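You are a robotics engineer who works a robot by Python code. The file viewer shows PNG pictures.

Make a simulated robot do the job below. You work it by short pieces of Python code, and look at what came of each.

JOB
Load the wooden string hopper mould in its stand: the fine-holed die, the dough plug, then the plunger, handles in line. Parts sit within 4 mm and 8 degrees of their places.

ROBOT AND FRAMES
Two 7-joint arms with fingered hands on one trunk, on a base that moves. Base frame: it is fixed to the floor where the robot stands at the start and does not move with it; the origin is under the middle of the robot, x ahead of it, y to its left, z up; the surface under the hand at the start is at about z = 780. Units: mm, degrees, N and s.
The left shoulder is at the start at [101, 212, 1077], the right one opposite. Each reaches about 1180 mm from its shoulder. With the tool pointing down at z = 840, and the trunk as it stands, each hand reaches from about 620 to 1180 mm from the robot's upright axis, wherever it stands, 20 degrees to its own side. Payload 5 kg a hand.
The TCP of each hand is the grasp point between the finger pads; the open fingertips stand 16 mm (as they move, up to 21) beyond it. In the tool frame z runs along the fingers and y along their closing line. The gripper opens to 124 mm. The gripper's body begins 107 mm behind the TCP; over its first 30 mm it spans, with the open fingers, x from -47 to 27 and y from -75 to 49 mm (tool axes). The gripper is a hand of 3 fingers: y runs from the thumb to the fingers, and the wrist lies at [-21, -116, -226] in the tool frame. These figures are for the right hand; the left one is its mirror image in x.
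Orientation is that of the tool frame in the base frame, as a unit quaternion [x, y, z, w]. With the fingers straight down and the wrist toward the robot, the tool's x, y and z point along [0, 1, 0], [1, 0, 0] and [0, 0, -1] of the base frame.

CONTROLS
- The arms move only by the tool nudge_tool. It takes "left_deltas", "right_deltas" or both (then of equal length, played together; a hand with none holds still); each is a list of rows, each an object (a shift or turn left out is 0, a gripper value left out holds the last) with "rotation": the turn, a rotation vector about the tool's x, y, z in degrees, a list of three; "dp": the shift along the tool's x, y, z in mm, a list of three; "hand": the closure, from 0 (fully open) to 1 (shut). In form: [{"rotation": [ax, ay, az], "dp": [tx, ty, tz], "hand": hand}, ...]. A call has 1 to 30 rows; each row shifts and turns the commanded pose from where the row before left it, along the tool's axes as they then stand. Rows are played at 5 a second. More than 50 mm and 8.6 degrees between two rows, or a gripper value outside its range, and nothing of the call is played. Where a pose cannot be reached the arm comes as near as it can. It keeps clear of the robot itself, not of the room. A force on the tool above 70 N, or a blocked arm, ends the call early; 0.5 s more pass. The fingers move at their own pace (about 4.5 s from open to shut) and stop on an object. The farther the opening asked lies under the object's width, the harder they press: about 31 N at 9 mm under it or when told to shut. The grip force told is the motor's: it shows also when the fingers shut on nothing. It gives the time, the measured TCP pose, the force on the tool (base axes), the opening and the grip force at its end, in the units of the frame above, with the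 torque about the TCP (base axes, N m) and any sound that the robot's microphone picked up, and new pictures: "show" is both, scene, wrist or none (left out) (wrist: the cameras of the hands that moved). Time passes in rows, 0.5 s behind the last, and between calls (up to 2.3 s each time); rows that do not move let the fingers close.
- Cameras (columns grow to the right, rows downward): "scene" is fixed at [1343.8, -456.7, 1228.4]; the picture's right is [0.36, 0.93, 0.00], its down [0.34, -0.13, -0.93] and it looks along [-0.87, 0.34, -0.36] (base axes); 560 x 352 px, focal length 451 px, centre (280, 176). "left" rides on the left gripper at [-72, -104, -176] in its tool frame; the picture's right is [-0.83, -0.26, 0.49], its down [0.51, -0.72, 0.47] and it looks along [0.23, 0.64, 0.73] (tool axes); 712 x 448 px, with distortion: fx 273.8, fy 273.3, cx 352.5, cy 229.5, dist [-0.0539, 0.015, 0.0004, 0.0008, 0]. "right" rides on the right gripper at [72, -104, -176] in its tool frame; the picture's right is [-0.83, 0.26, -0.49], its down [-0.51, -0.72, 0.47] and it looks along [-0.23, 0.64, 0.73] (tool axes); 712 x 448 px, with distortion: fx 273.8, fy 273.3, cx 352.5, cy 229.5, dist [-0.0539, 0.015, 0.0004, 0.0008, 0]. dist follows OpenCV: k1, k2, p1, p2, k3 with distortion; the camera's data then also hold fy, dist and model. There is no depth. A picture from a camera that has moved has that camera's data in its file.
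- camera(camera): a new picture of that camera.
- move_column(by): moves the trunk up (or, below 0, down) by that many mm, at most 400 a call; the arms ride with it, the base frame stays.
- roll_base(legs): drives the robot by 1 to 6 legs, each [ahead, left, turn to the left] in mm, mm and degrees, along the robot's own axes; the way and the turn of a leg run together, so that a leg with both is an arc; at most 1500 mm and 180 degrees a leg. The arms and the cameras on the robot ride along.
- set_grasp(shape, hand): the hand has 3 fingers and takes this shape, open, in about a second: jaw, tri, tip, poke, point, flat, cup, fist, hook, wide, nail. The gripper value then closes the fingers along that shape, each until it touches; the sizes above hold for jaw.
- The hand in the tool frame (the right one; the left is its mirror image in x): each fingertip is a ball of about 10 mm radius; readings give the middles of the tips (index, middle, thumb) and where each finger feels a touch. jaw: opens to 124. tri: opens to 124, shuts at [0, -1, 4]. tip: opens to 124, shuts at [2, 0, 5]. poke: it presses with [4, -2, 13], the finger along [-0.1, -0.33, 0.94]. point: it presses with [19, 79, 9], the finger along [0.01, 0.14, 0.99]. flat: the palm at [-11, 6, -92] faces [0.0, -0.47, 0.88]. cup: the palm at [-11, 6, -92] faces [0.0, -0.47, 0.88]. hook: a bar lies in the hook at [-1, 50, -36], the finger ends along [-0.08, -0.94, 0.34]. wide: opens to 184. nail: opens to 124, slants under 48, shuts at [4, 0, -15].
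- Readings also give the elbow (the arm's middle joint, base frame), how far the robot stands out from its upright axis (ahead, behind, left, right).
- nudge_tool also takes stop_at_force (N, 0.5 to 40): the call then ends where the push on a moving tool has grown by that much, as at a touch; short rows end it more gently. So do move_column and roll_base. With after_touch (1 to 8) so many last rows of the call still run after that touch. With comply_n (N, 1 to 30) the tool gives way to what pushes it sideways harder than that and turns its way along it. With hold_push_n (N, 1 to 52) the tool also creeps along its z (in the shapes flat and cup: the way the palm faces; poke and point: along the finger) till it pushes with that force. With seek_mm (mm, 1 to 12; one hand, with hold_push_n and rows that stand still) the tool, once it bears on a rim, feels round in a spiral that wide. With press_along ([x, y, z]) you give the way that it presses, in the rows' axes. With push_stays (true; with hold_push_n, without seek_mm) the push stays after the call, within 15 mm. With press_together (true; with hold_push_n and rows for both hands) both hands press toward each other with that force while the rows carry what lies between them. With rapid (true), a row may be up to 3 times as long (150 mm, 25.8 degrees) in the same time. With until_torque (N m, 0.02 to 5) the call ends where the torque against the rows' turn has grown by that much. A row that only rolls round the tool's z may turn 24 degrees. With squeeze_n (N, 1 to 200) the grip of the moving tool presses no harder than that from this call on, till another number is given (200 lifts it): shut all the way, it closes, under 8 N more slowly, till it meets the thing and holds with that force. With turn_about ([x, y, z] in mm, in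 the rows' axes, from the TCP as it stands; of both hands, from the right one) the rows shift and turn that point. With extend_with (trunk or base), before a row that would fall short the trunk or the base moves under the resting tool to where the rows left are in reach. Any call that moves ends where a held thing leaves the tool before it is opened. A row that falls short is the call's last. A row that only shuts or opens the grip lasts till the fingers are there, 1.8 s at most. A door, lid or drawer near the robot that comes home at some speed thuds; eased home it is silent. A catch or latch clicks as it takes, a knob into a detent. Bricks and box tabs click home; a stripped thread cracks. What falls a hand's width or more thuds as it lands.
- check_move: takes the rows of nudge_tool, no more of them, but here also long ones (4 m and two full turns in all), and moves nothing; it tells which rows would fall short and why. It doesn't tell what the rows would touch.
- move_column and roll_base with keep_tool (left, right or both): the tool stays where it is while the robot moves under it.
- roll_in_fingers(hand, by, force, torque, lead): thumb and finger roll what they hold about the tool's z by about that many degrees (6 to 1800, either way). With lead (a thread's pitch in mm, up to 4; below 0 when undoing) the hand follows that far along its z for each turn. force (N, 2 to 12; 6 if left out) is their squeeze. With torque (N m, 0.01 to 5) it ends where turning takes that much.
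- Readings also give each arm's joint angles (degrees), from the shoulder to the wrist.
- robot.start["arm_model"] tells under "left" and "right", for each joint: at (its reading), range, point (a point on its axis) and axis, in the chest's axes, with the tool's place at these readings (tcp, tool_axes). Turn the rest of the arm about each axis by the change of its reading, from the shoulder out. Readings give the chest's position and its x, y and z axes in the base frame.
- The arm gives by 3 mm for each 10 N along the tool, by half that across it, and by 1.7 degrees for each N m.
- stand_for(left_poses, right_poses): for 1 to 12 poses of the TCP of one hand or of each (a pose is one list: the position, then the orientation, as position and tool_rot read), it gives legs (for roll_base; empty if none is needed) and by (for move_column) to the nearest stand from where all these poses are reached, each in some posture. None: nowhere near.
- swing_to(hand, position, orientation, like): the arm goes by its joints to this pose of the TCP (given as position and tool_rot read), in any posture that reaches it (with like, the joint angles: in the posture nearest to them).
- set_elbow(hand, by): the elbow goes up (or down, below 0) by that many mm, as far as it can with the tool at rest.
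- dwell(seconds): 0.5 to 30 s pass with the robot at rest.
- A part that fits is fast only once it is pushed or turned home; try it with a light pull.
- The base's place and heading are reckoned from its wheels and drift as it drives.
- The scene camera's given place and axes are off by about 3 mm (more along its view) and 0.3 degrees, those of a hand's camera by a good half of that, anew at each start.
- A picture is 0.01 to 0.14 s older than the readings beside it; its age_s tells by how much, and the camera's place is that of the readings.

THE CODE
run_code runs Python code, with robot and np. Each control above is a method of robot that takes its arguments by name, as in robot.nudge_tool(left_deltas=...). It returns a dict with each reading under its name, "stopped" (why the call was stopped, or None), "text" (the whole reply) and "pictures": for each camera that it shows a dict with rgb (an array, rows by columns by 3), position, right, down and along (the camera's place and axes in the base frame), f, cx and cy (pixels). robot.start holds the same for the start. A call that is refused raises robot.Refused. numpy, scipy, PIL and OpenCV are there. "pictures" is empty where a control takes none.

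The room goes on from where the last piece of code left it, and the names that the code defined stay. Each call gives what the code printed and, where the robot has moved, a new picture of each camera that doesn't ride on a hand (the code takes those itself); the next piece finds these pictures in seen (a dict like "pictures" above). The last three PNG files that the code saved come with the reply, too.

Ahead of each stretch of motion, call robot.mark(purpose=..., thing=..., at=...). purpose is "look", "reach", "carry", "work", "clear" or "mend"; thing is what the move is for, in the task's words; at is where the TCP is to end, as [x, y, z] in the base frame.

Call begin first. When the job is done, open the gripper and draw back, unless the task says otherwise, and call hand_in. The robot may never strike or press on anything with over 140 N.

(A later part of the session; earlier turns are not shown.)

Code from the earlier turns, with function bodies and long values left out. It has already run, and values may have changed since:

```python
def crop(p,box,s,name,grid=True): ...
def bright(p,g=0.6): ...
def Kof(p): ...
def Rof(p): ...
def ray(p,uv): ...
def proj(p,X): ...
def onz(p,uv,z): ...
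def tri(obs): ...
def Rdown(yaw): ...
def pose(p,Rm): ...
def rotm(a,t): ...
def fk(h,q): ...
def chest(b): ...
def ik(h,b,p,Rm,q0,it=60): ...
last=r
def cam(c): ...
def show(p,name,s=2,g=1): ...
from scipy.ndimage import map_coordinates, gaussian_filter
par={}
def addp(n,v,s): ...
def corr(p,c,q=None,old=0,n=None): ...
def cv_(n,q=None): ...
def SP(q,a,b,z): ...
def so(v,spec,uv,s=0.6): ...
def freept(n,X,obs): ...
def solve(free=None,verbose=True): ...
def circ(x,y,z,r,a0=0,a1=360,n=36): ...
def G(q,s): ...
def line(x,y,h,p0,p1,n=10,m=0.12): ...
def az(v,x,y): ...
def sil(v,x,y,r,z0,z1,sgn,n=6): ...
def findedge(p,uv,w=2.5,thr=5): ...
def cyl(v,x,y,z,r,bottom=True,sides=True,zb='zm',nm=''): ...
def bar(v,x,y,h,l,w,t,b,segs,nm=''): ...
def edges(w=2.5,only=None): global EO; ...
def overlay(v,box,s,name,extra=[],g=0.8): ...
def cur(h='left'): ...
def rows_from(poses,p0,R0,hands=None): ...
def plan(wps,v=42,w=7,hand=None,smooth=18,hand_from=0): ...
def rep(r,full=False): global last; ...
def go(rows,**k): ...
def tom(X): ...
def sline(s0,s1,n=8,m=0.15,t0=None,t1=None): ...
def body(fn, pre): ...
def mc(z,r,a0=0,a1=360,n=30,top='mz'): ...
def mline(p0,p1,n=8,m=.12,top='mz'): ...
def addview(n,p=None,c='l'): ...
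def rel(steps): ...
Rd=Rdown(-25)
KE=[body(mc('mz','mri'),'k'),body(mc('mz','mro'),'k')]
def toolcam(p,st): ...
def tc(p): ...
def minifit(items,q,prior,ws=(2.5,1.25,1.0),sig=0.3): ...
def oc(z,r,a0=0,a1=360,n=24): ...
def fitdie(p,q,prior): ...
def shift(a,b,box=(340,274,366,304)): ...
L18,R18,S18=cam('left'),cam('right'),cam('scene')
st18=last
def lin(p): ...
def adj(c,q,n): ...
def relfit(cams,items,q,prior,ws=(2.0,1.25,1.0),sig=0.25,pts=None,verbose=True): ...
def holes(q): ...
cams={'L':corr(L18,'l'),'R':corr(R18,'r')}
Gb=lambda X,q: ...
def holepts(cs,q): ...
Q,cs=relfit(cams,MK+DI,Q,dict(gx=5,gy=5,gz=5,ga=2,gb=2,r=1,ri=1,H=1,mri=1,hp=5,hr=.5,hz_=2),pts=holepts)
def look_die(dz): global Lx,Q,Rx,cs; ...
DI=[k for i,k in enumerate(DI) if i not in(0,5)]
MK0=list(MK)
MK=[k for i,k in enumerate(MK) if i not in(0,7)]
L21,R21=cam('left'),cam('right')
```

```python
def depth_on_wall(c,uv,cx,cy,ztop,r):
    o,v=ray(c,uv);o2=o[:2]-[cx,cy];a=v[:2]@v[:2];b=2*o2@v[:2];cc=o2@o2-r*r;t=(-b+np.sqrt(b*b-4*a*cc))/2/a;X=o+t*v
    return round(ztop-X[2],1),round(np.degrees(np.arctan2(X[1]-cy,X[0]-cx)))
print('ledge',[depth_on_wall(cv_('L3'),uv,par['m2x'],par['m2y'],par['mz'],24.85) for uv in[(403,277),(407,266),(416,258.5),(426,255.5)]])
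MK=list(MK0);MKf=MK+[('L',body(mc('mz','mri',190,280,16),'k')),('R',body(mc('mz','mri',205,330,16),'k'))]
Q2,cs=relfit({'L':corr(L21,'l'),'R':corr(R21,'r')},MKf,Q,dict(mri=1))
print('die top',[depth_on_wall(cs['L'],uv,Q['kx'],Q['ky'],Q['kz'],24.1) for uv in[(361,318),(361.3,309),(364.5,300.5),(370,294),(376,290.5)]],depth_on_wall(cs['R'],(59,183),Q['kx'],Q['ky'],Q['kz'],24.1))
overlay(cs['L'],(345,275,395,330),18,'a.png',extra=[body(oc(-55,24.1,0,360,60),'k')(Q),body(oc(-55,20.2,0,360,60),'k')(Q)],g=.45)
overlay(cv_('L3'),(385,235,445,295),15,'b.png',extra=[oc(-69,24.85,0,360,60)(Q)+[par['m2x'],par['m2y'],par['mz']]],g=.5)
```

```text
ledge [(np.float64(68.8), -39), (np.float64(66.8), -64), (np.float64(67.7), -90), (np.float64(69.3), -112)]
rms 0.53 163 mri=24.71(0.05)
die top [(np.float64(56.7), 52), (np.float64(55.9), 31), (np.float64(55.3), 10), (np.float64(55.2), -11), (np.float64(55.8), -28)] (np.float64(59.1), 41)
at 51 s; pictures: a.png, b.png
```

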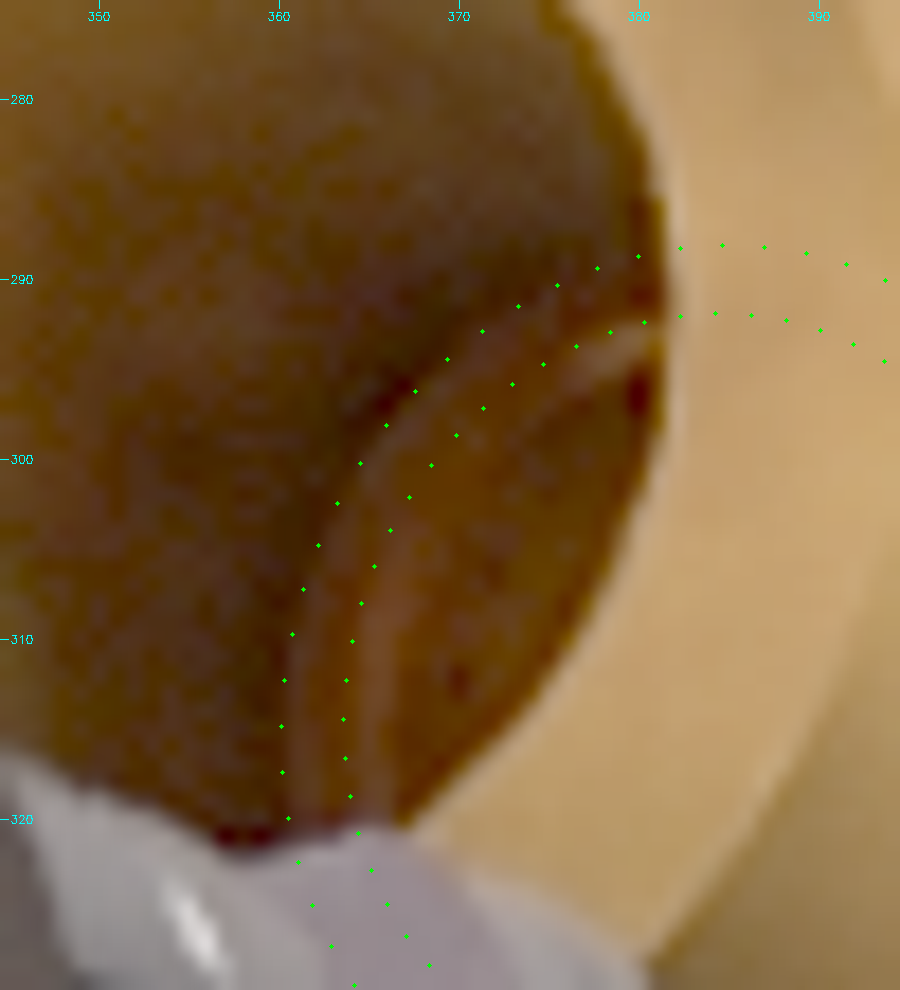

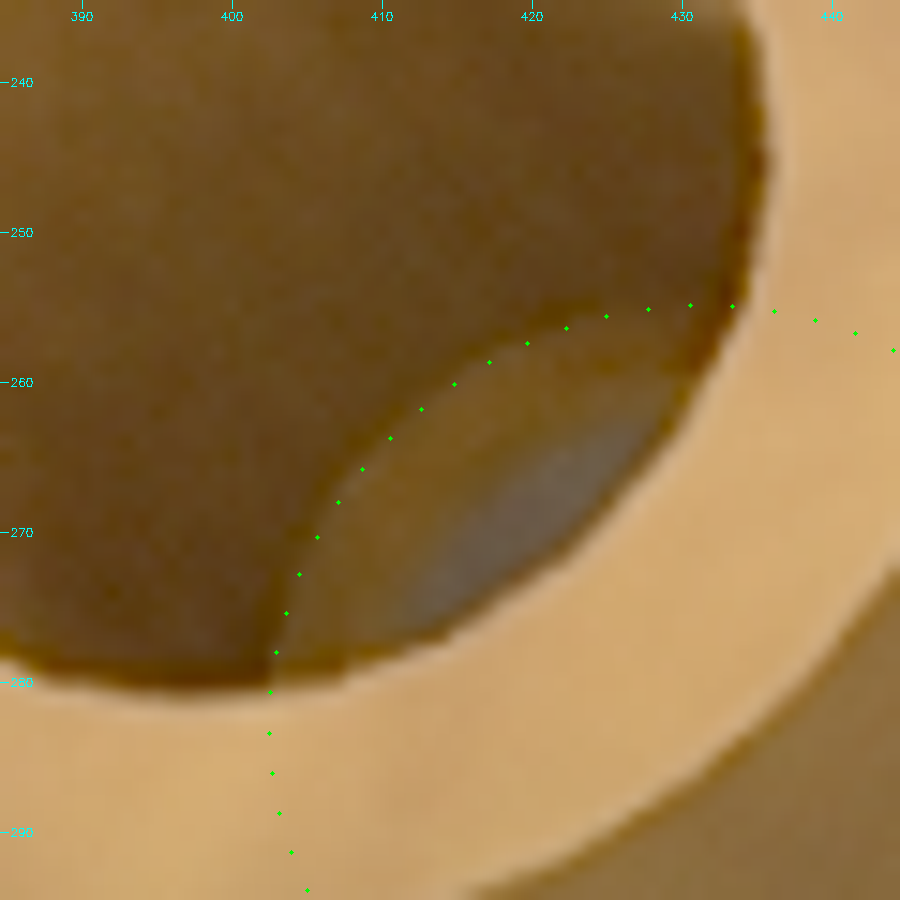

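```python
p0,R0_=cur()
pu=np.array([par['ux'],par['uy'],856])-Rd@[4,0,0]
robot.mark(purpose='reach',thing='dough plug',at=[float(pu[0]),float(pu[1]),818])
rows,poses=plan([(p0+[4,2,45],R0_),((520,-205,970),Rd),(pu+[-35,-5,70],Rd),(pu,Rd)],v=42,hand=0.51,hand_from=4,smooth=15)
c=robot.check_move(left_deltas=rows);print(len(rows),c['text'])
if 'every row' in c['text']: go(rows)
L22,R22,S22=cam('left'),cam('right'),cam('scene');addview('L22',L22);st22=last
UE=[circ('ux','uy','uz','ur'),circ('ux','uy','zm','ur')]
overlay('L22',(300,200,480,380),7,'a.png',extra=UE);crop(S22,(290,200,420,352),7,'c.png')
```

```text
19 every row is in reach
left fingertips at the last pose, as now bent (base frame): [[876.0, -180.0, 851.0], [886.0, -157.0, 851.0], [806.0, -137.0, 852.0]]
t 55.0 stopped None pos [ 842.9 -155.2  855.2] yaw -25.07 z [0.0028, -0.0006, -1.0] F [-0.2, -0.2, 0.2] T [0.0, 0.01, 0.0] w 60.5 gf 0.1 
 tips [[-9.5, 39.1, 5.0], [16.0, 40.4, 5.2], [-0.1, -40.3, 4.2]] q [129.1, 29.8, -94.1, 69.2, 69.7, -58.2, 41.0] el [489.8, 276.8, 1092.7]
  | left joints allow a turn about the tool's z of: [80.0, -100.0]
at 55 s; pictures: scene, a.png, c.png
```

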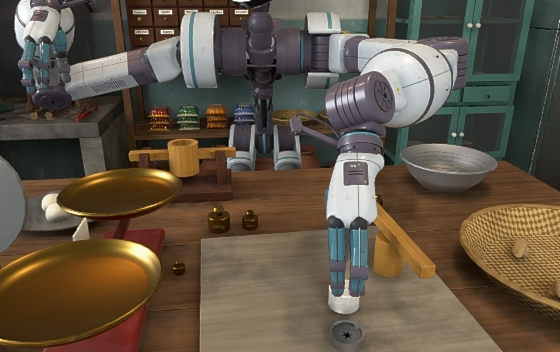

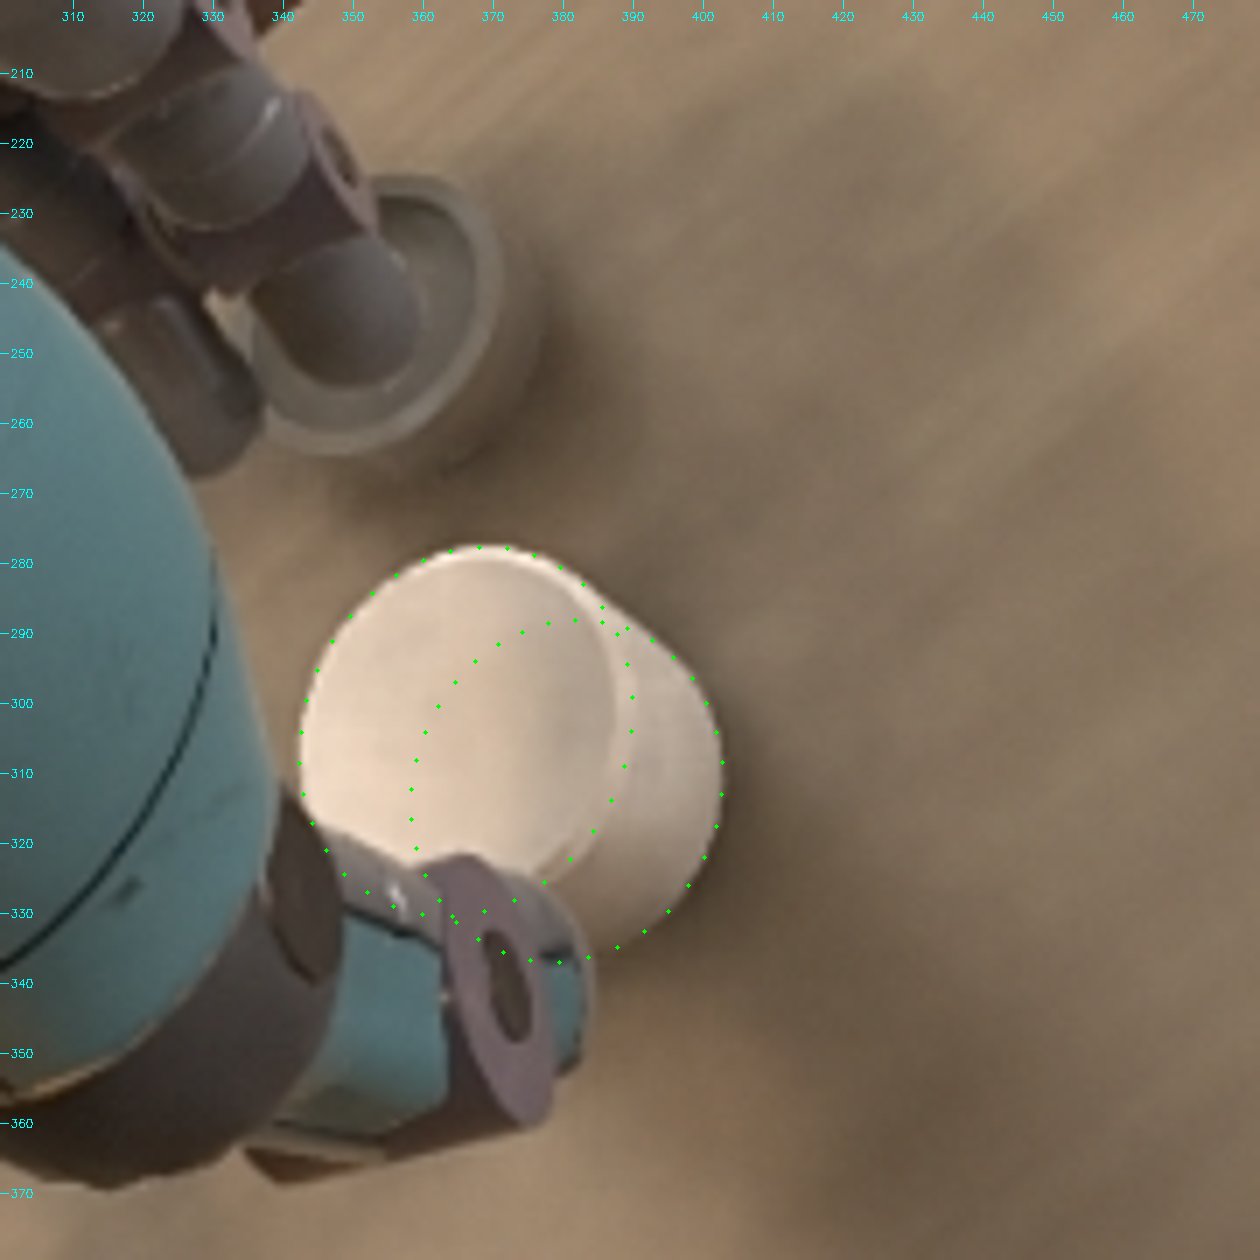

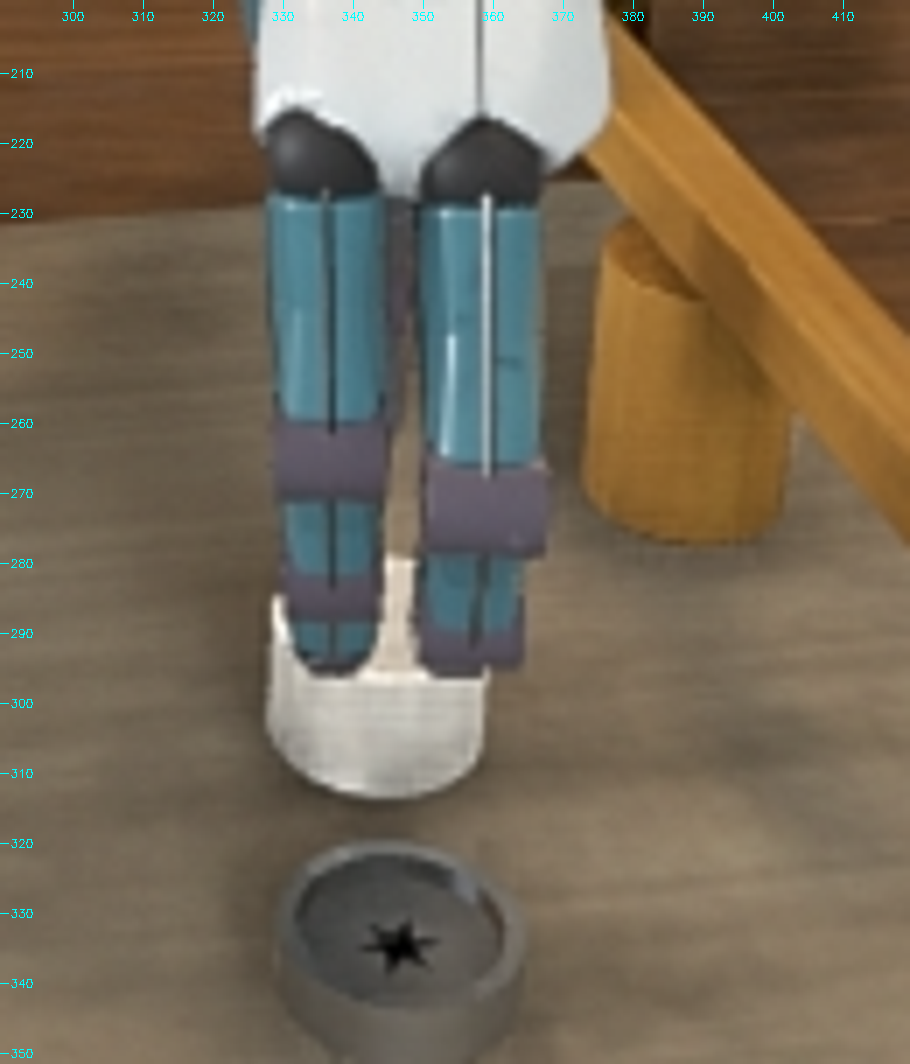

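```python
X=onz(cv_('L22'),(352.5,244),807);p,Rm=cur();print('star in tool',Rm.T@(X-p))
rows=rel([((0,0.3,-7),0),((0,0.3,-13),0),((0,0.2,-11),0),((0,0,-6),0)]);rows[0]['hand']=0.545
go(rows+[{},{'hand':0.76},{},{}],squeeze_n=7)
L23=cam('left');overlay(corr(L23,'l'),(300,200,480,380),7,'a.png',extra=UE);st23=last
```

```text
star in tool [ 3.75 75.29 48.41]
t 57.3 stopped None pos [ 843.4 -153.9  818.3] yaw -25.07 z [0.0038, -0.0023, -1.0] F [-0.7, -0.4, 1.1] T [0.02, -0.03, -0.05] w 39.6 gf 7.0 
 tips [[-9.3, 28.0, 5.3], [15.7, 30.3, 5.8], [0.5, -30.8, 2.8]] q [127.3, 29.8, -95.5, 69.3, 68.1, -55.7, 42.6] el [489.8, 274.4, 1078.5]
  | left_mean force: [0.28, 0.02, -0.15]
  | left_touch: [[-4.8, 22.4, 4.1], [14.7, 22.9, 5.3], [2.2, -20.8, 4.5]]
  | right_mean force: [0.03, -0.21, -0.14]
  | left joints allow a turn about the tool's z of: [70.0, -100.0]
at 57 s; pictures: scene, a.png
```

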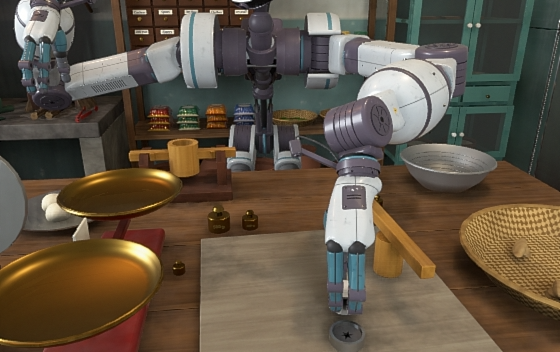

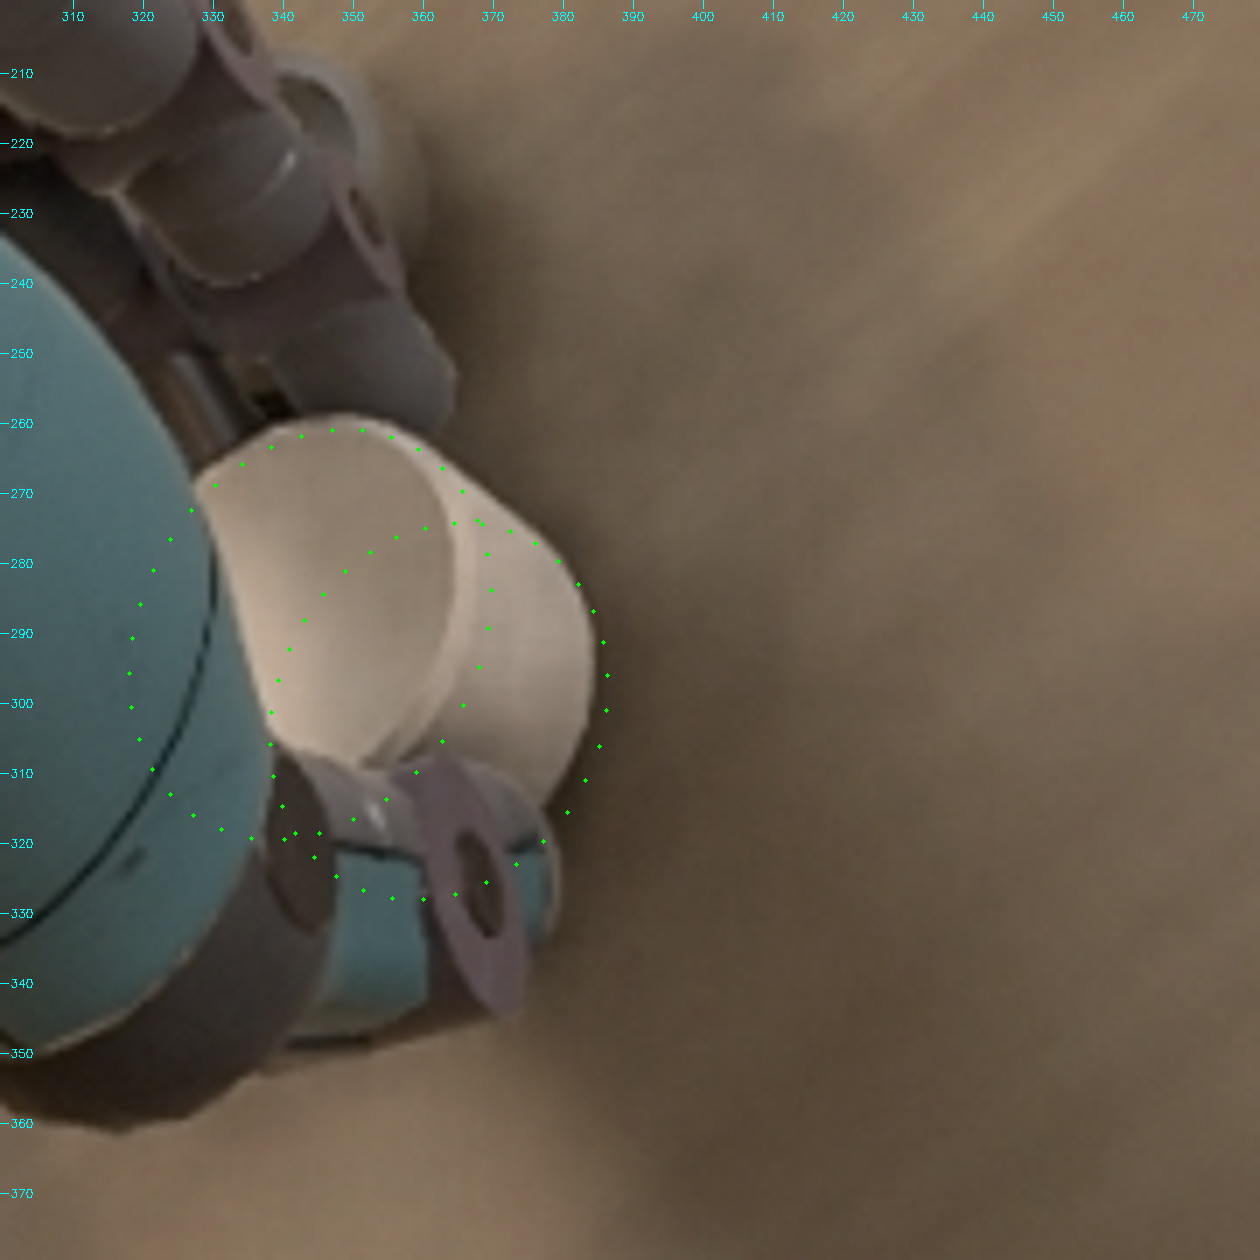

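```python
p0,Rc_=cur()
pk=np.array([274.4,-296.2,940])
robot.mark(purpose='carry',thing='dough plug',at=[274.4,-296.2,923])
rows,poses=plan([(p0+[-2,0,35],Rc_),((740,-170,915),Rc_),((480,-220,965),Rc_),(pk+[22,10,24],Rc_),(pk,Rc_)],v=28,smooth=15)
c=robot.check_move(left_deltas=rows);print(len(rows),c['text'])
if 'every row' in c['text']: go(rows)
L24,R24,S24=cam('left'),cam('right'),cam('scene');st24=last
overlay(corr(L24,'l'),(300,190,540,380),6,'a.png',extra=KE);overlay(corr(R24,'r'),(0,90,150,240),8,'b.png',extra=KE)
```

```text
26 every row is in reach
left fingertips at the last pose, as now bent (base frame): [[297.0, -317.0, 938.0], [309.0, -295.0, 938.0], [248.0, -284.0, 940.0]]
t 62.9 stopped None pos [ 274.3 -296.2  942.3] yaw -25.07 z [0.0028, -0.0006, -1.0] F [0.5, -0.2, -0.8] T [-0.02, 0.01, 0.02] w 38.9 gf 7.6 
 tips [[-9.3, 28.0, 5.3], [15.7, 30.3, 5.8], [0.5, -30.8, 2.8]] q [143.5, 9.5, -90.3, 124.6, 70.2, -95.3, 109.5] el [460.4, 113.3, 1214.0]
  | left_touch: [[-4.7, 20.8, 5.1], [14.3, 22.2, 4.6], [2.0, -21.0, 4.1]]
  | left joints allow a turn about the tool's z of: [260.0, -80.0]
at 63 s; pictures: scene, a.png, b.png
```

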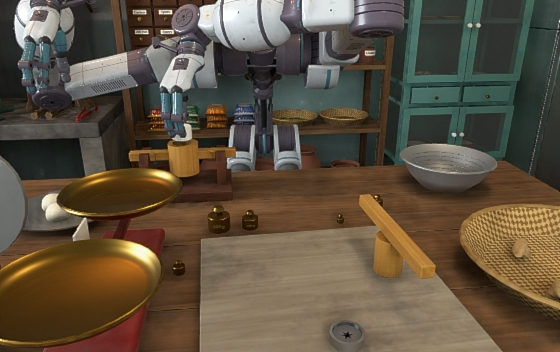

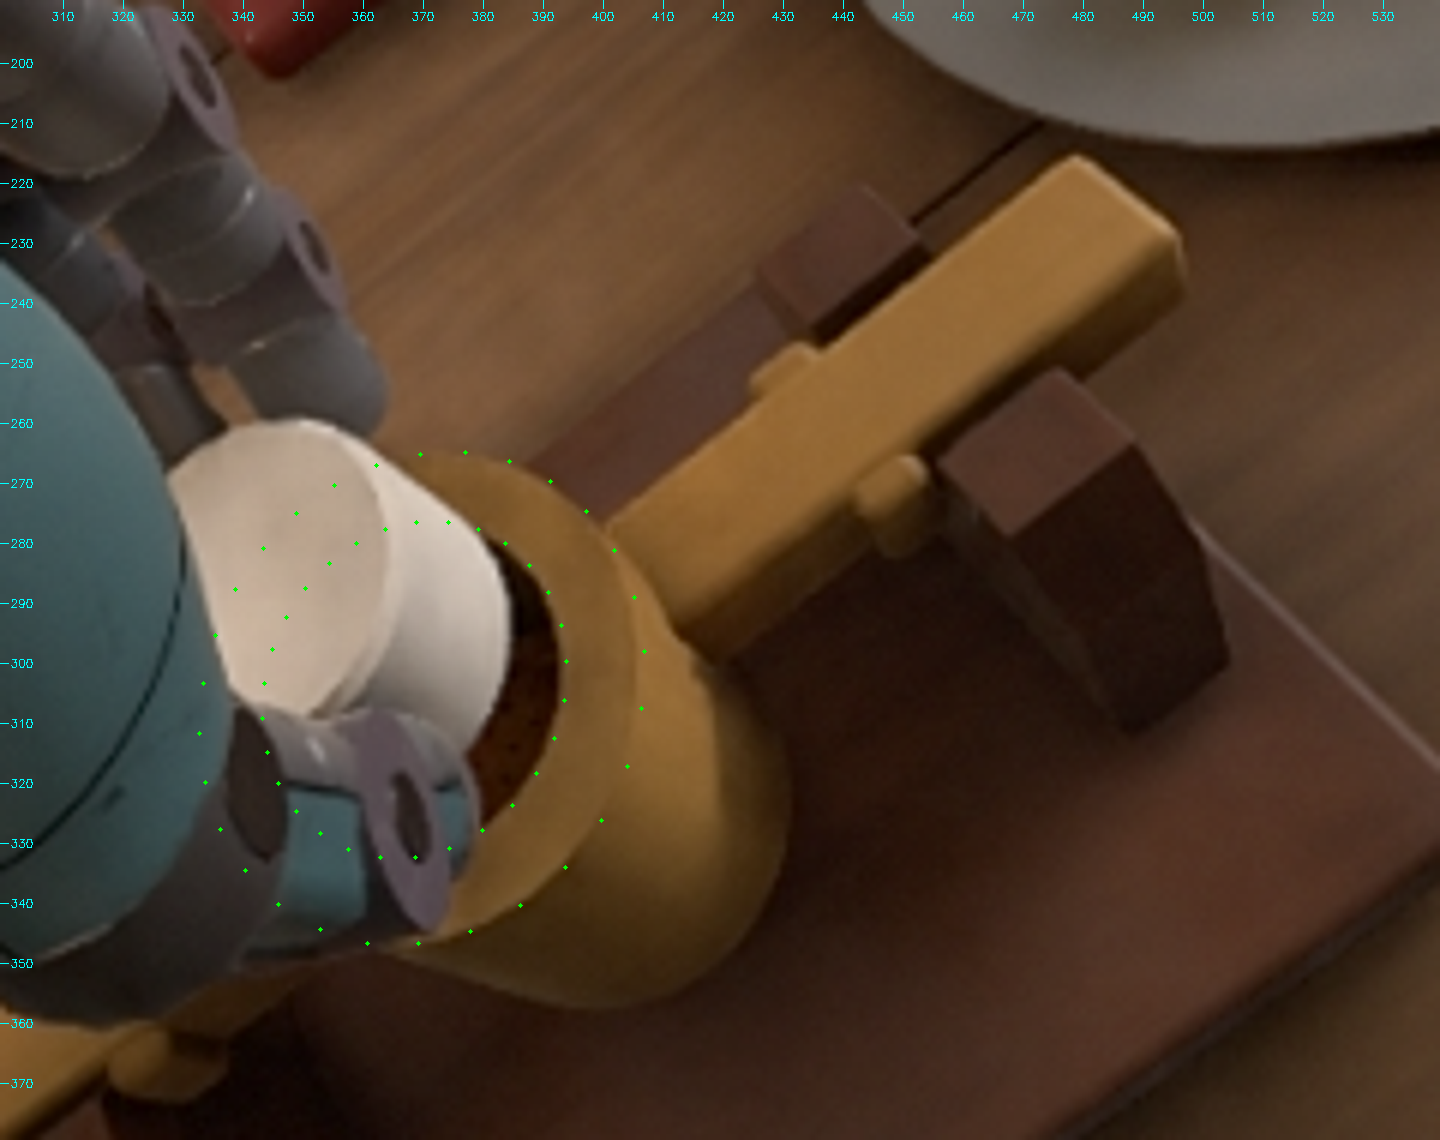

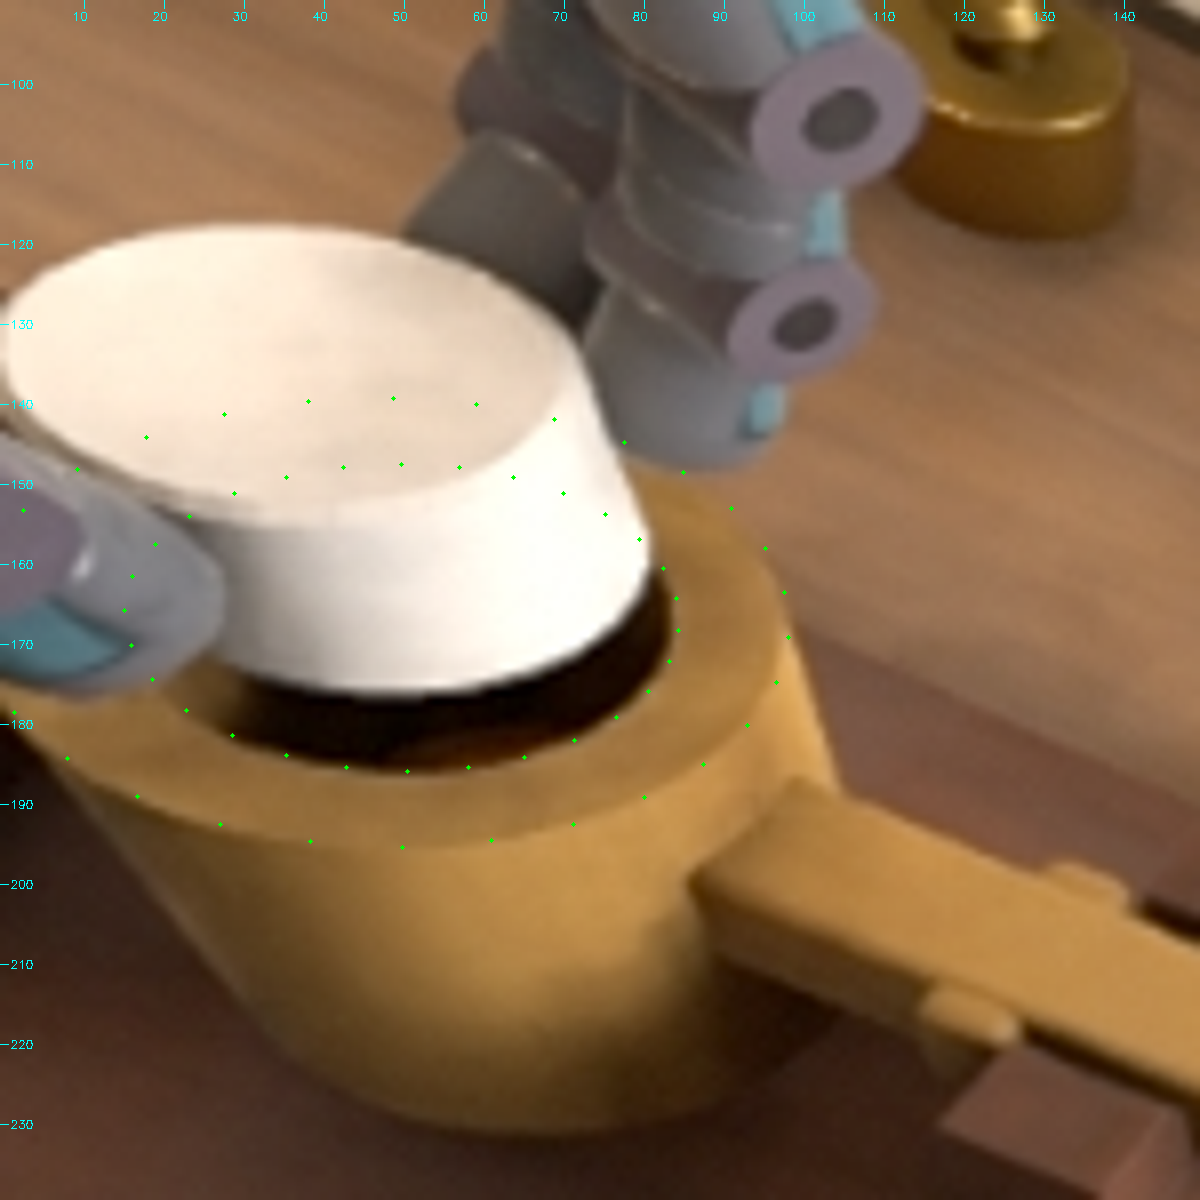

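```python
def vline(r,ang,z0,z1,n=8):
    t=np.radians(ang);return lambda q:np.c_[np.full(n,G(q,r)*np.cos(t)),np.full(n,G(q,r)*np.sin(t)),np.linspace(z0,z1,n)]
cams={'L':corr(L24,'l'),'R':corr(R24,'r')}
def tang(c,r,sg):
    d=c['position'][:2]-[Q['kx'],Q['ky']];return np.degrees(np.arctan2(d[1],d[0])+sg*np.arccos(r/np.linalg.norm(d)))-76
Q.update(gx=277,gy=-293.5,gz=920.5,ga=0,gb=0,r=23.3,H=27.5)
DU=[('L',body(f,'g')) for f in[oc(0,'r',112,185,18),oc('H','r',210,275,14),vline('r',tang(cams['L'],23.3,1),3,24)]]+[('R',body(f,'g')) for f in[oc(0,'r',95,215,24),oc('H','r',240,385,24),vline('r',tang(cams['R'],23.3,1),3,24)]]
Q,cs=relfit(cams,MK+DU,Q,dict(gx=5,gy=5,gz=5,ga=2,gb=2,r=1,H=2),ws=(3,1.5,1))
print('offset',np.array([Q['gx']-Q['kx'],Q['gy']-Q['ky'],Q['gz']-Q['kz']]))
overlay(cs['L'],(320,240,440,365),9,'a.png',extra=[f(Q) for n,f in MK+DU if n=='L']);overlay(cs['R'],(0,110,130,240),9,'b.png',extra=[f(Q) for n,f in MK+DU if n=='R'])
```

```text
rms 0.56 230 gx=277.98(0.22) gy=-293.93(0.17) gz=919.93(0.32) ga=-0.87(0.64) gb=0.65(0.43) r=22.88(0.13) H=27.94(0.29)
offset [ 1.75 -0.88 12.6 ]
at 63 s; pictures: a.png, b.png
```

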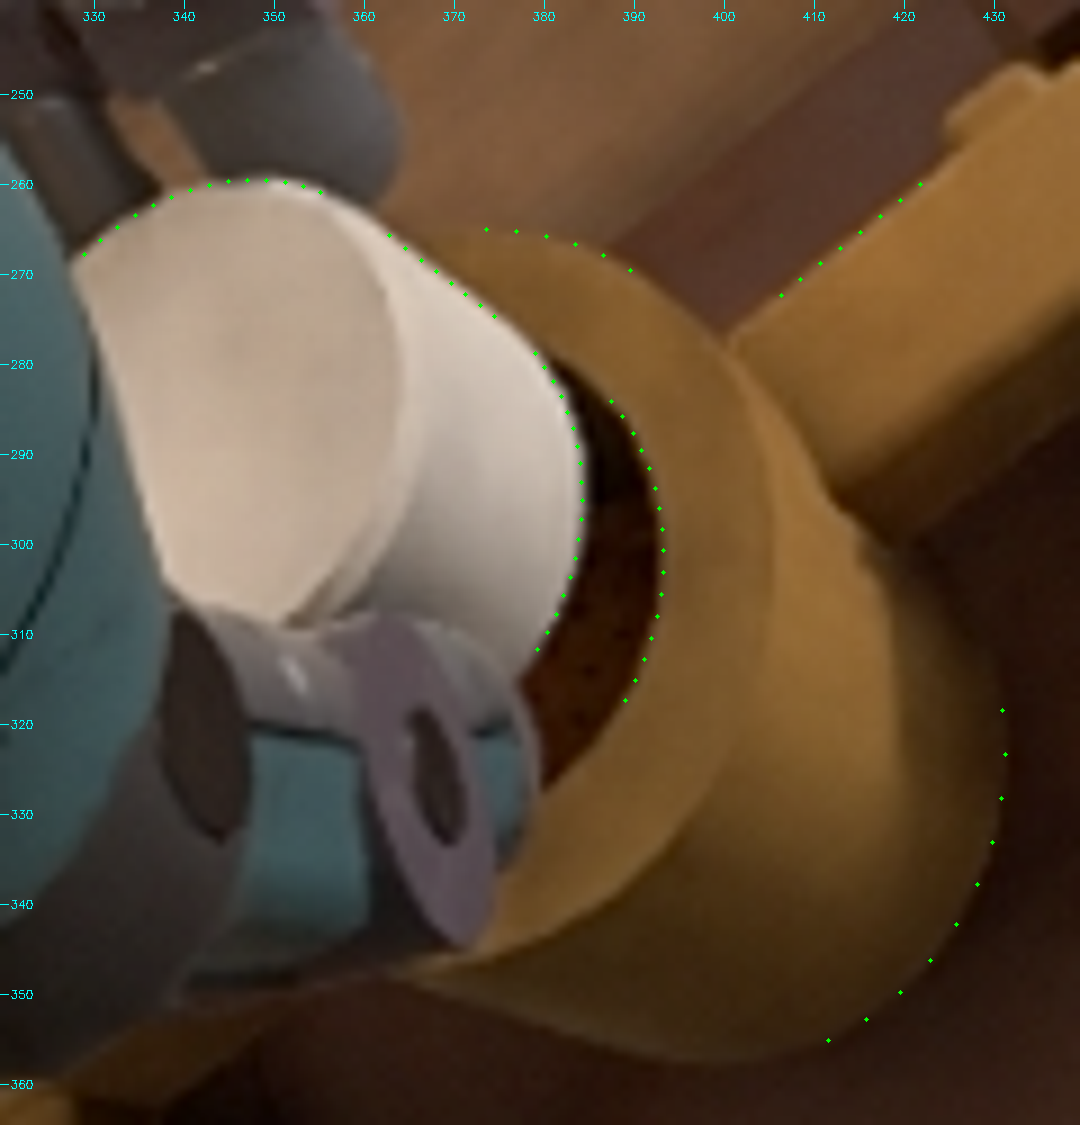

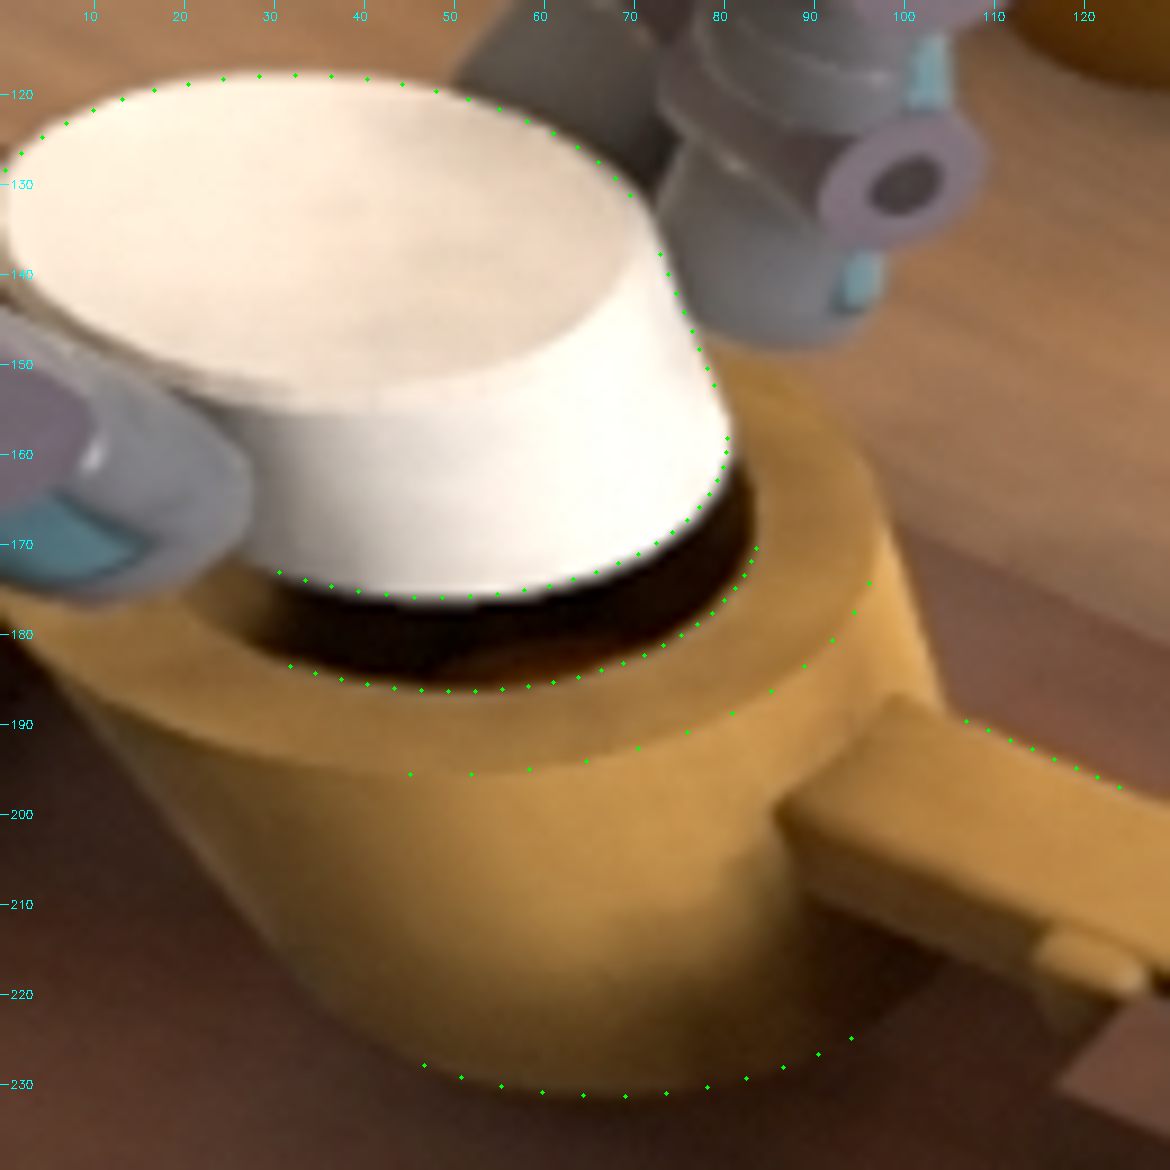

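```python
go(rel([((-0.9,0.4,-3),0),((-0.7,0.35,-4),0),((0,0,-3),0)]+[((0,0,-2.3),0)]*4),stop_at_force=2.5)
L25,R25=cam('left'),cam('right')
crop(bright(L25,.7),(310,230,440,365),8,'a.png');crop(bright(R25,.8),(0,110,130,240),8,'b.png')
```

```text
t 64.8 stopped None pos [ 273.1 -296.   922.6] yaw -25.07 z [0.0011, -0.0017, -1.0] F [-0.4, -1.1, 0.1] T [0.02, 0.01, -0.01] w 39.5 gf 7.2 
 tips [[-7.3, 28.1, 4.3], [14.4, 29.7, 3.9], [0.6, -29.8, 4.9]] q [142.1, 9.3, -91.7, 125.3, 68.3, -95.0, 110.6] el [458.1, 107.7, 1202.0]
  | left_touch: [[-4.8, 21.4, 4.6], [13.6, 21.5, 4.1], [2.3, -21.5, 3.4]]
  | left joints allow a turn about the tool's z of: [270.0, -80.0]
at 65 s; pictures: scene, a.png, b.png
```

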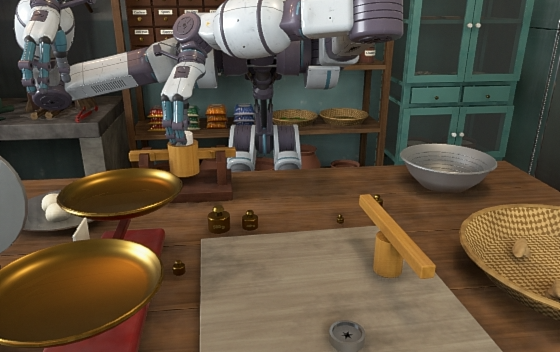

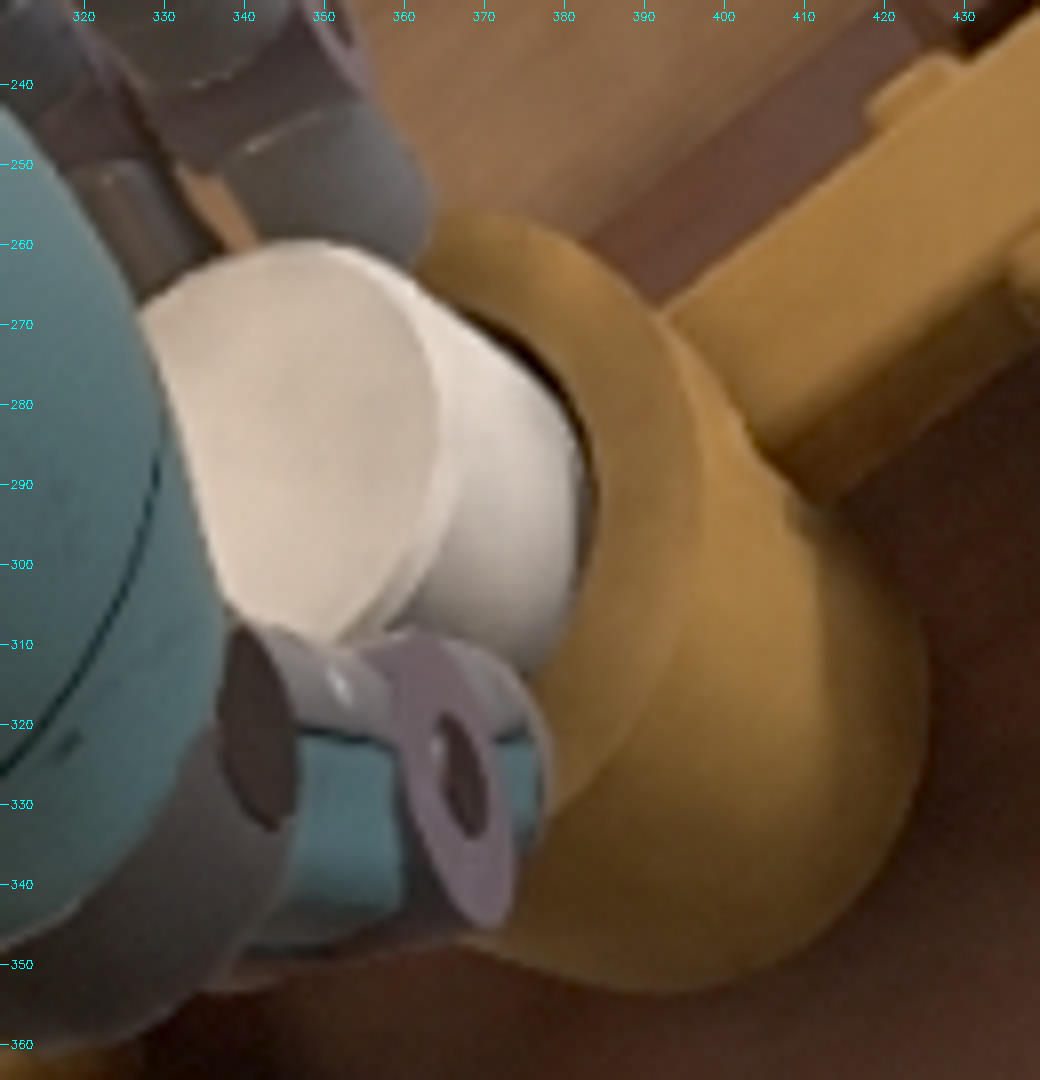

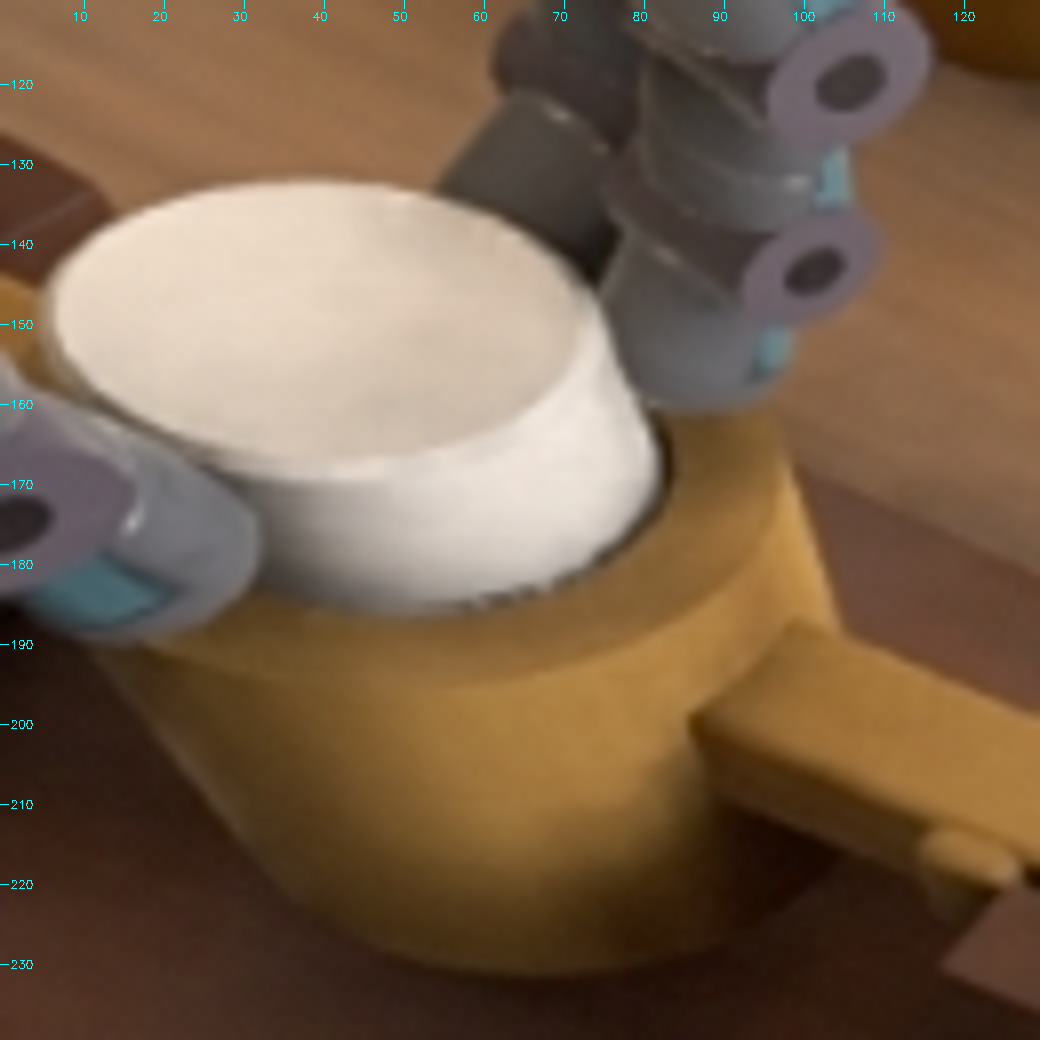

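```python
robot.mark(purpose='clear',thing='dough plug',at=[float(v) for v in last['left_position']])
go([{'hand':0.56}])
L26,R26=cam('left'),cam('right')
Q2,cs=relfit({'L':corr(L26,'l'),'R':corr(R26,'r')},MKf,Q,dict(mri=1))
ex=[body(oc(-26,23,0,360,48),'k')(Q)]
overlay(cs['L'],(310,230,440,365),8,'a.png',extra=ex,g=.6);overlay(cs['R'],(0,110,130,240),8,'b.png',extra=ex,g=.7)
```

```text
t 66.2 stopped None pos [ 273.2 -296.   922.6] yaw -25.07 z [0.0017, 0.0011, -1.0] F [-0.6, 0.7, -0.3] T [-0.01, -0.01, -0.02] w 53.4 gf 0.0 
 tips [[-7.2, 36.8, 4.6], [15.5, 37.8, 3.6], [0.0, -38.4, 4.7]] q [142.1, 9.3, -91.7, 125.3, 68.3, -95.0, 110.6] el [458.1, 107.7, 1202.0]
  | left_mean force: [0.06, 0.09, -0.29]
  | right_mean force: [0.05, -0.03, 0.2]
  | left joints allow a turn about the tool's z of: [270.0, -80.0]
rms 0.54 163 mri=24.69(0.05)
at 66 s; pictures: scene, a.png, b.png
```

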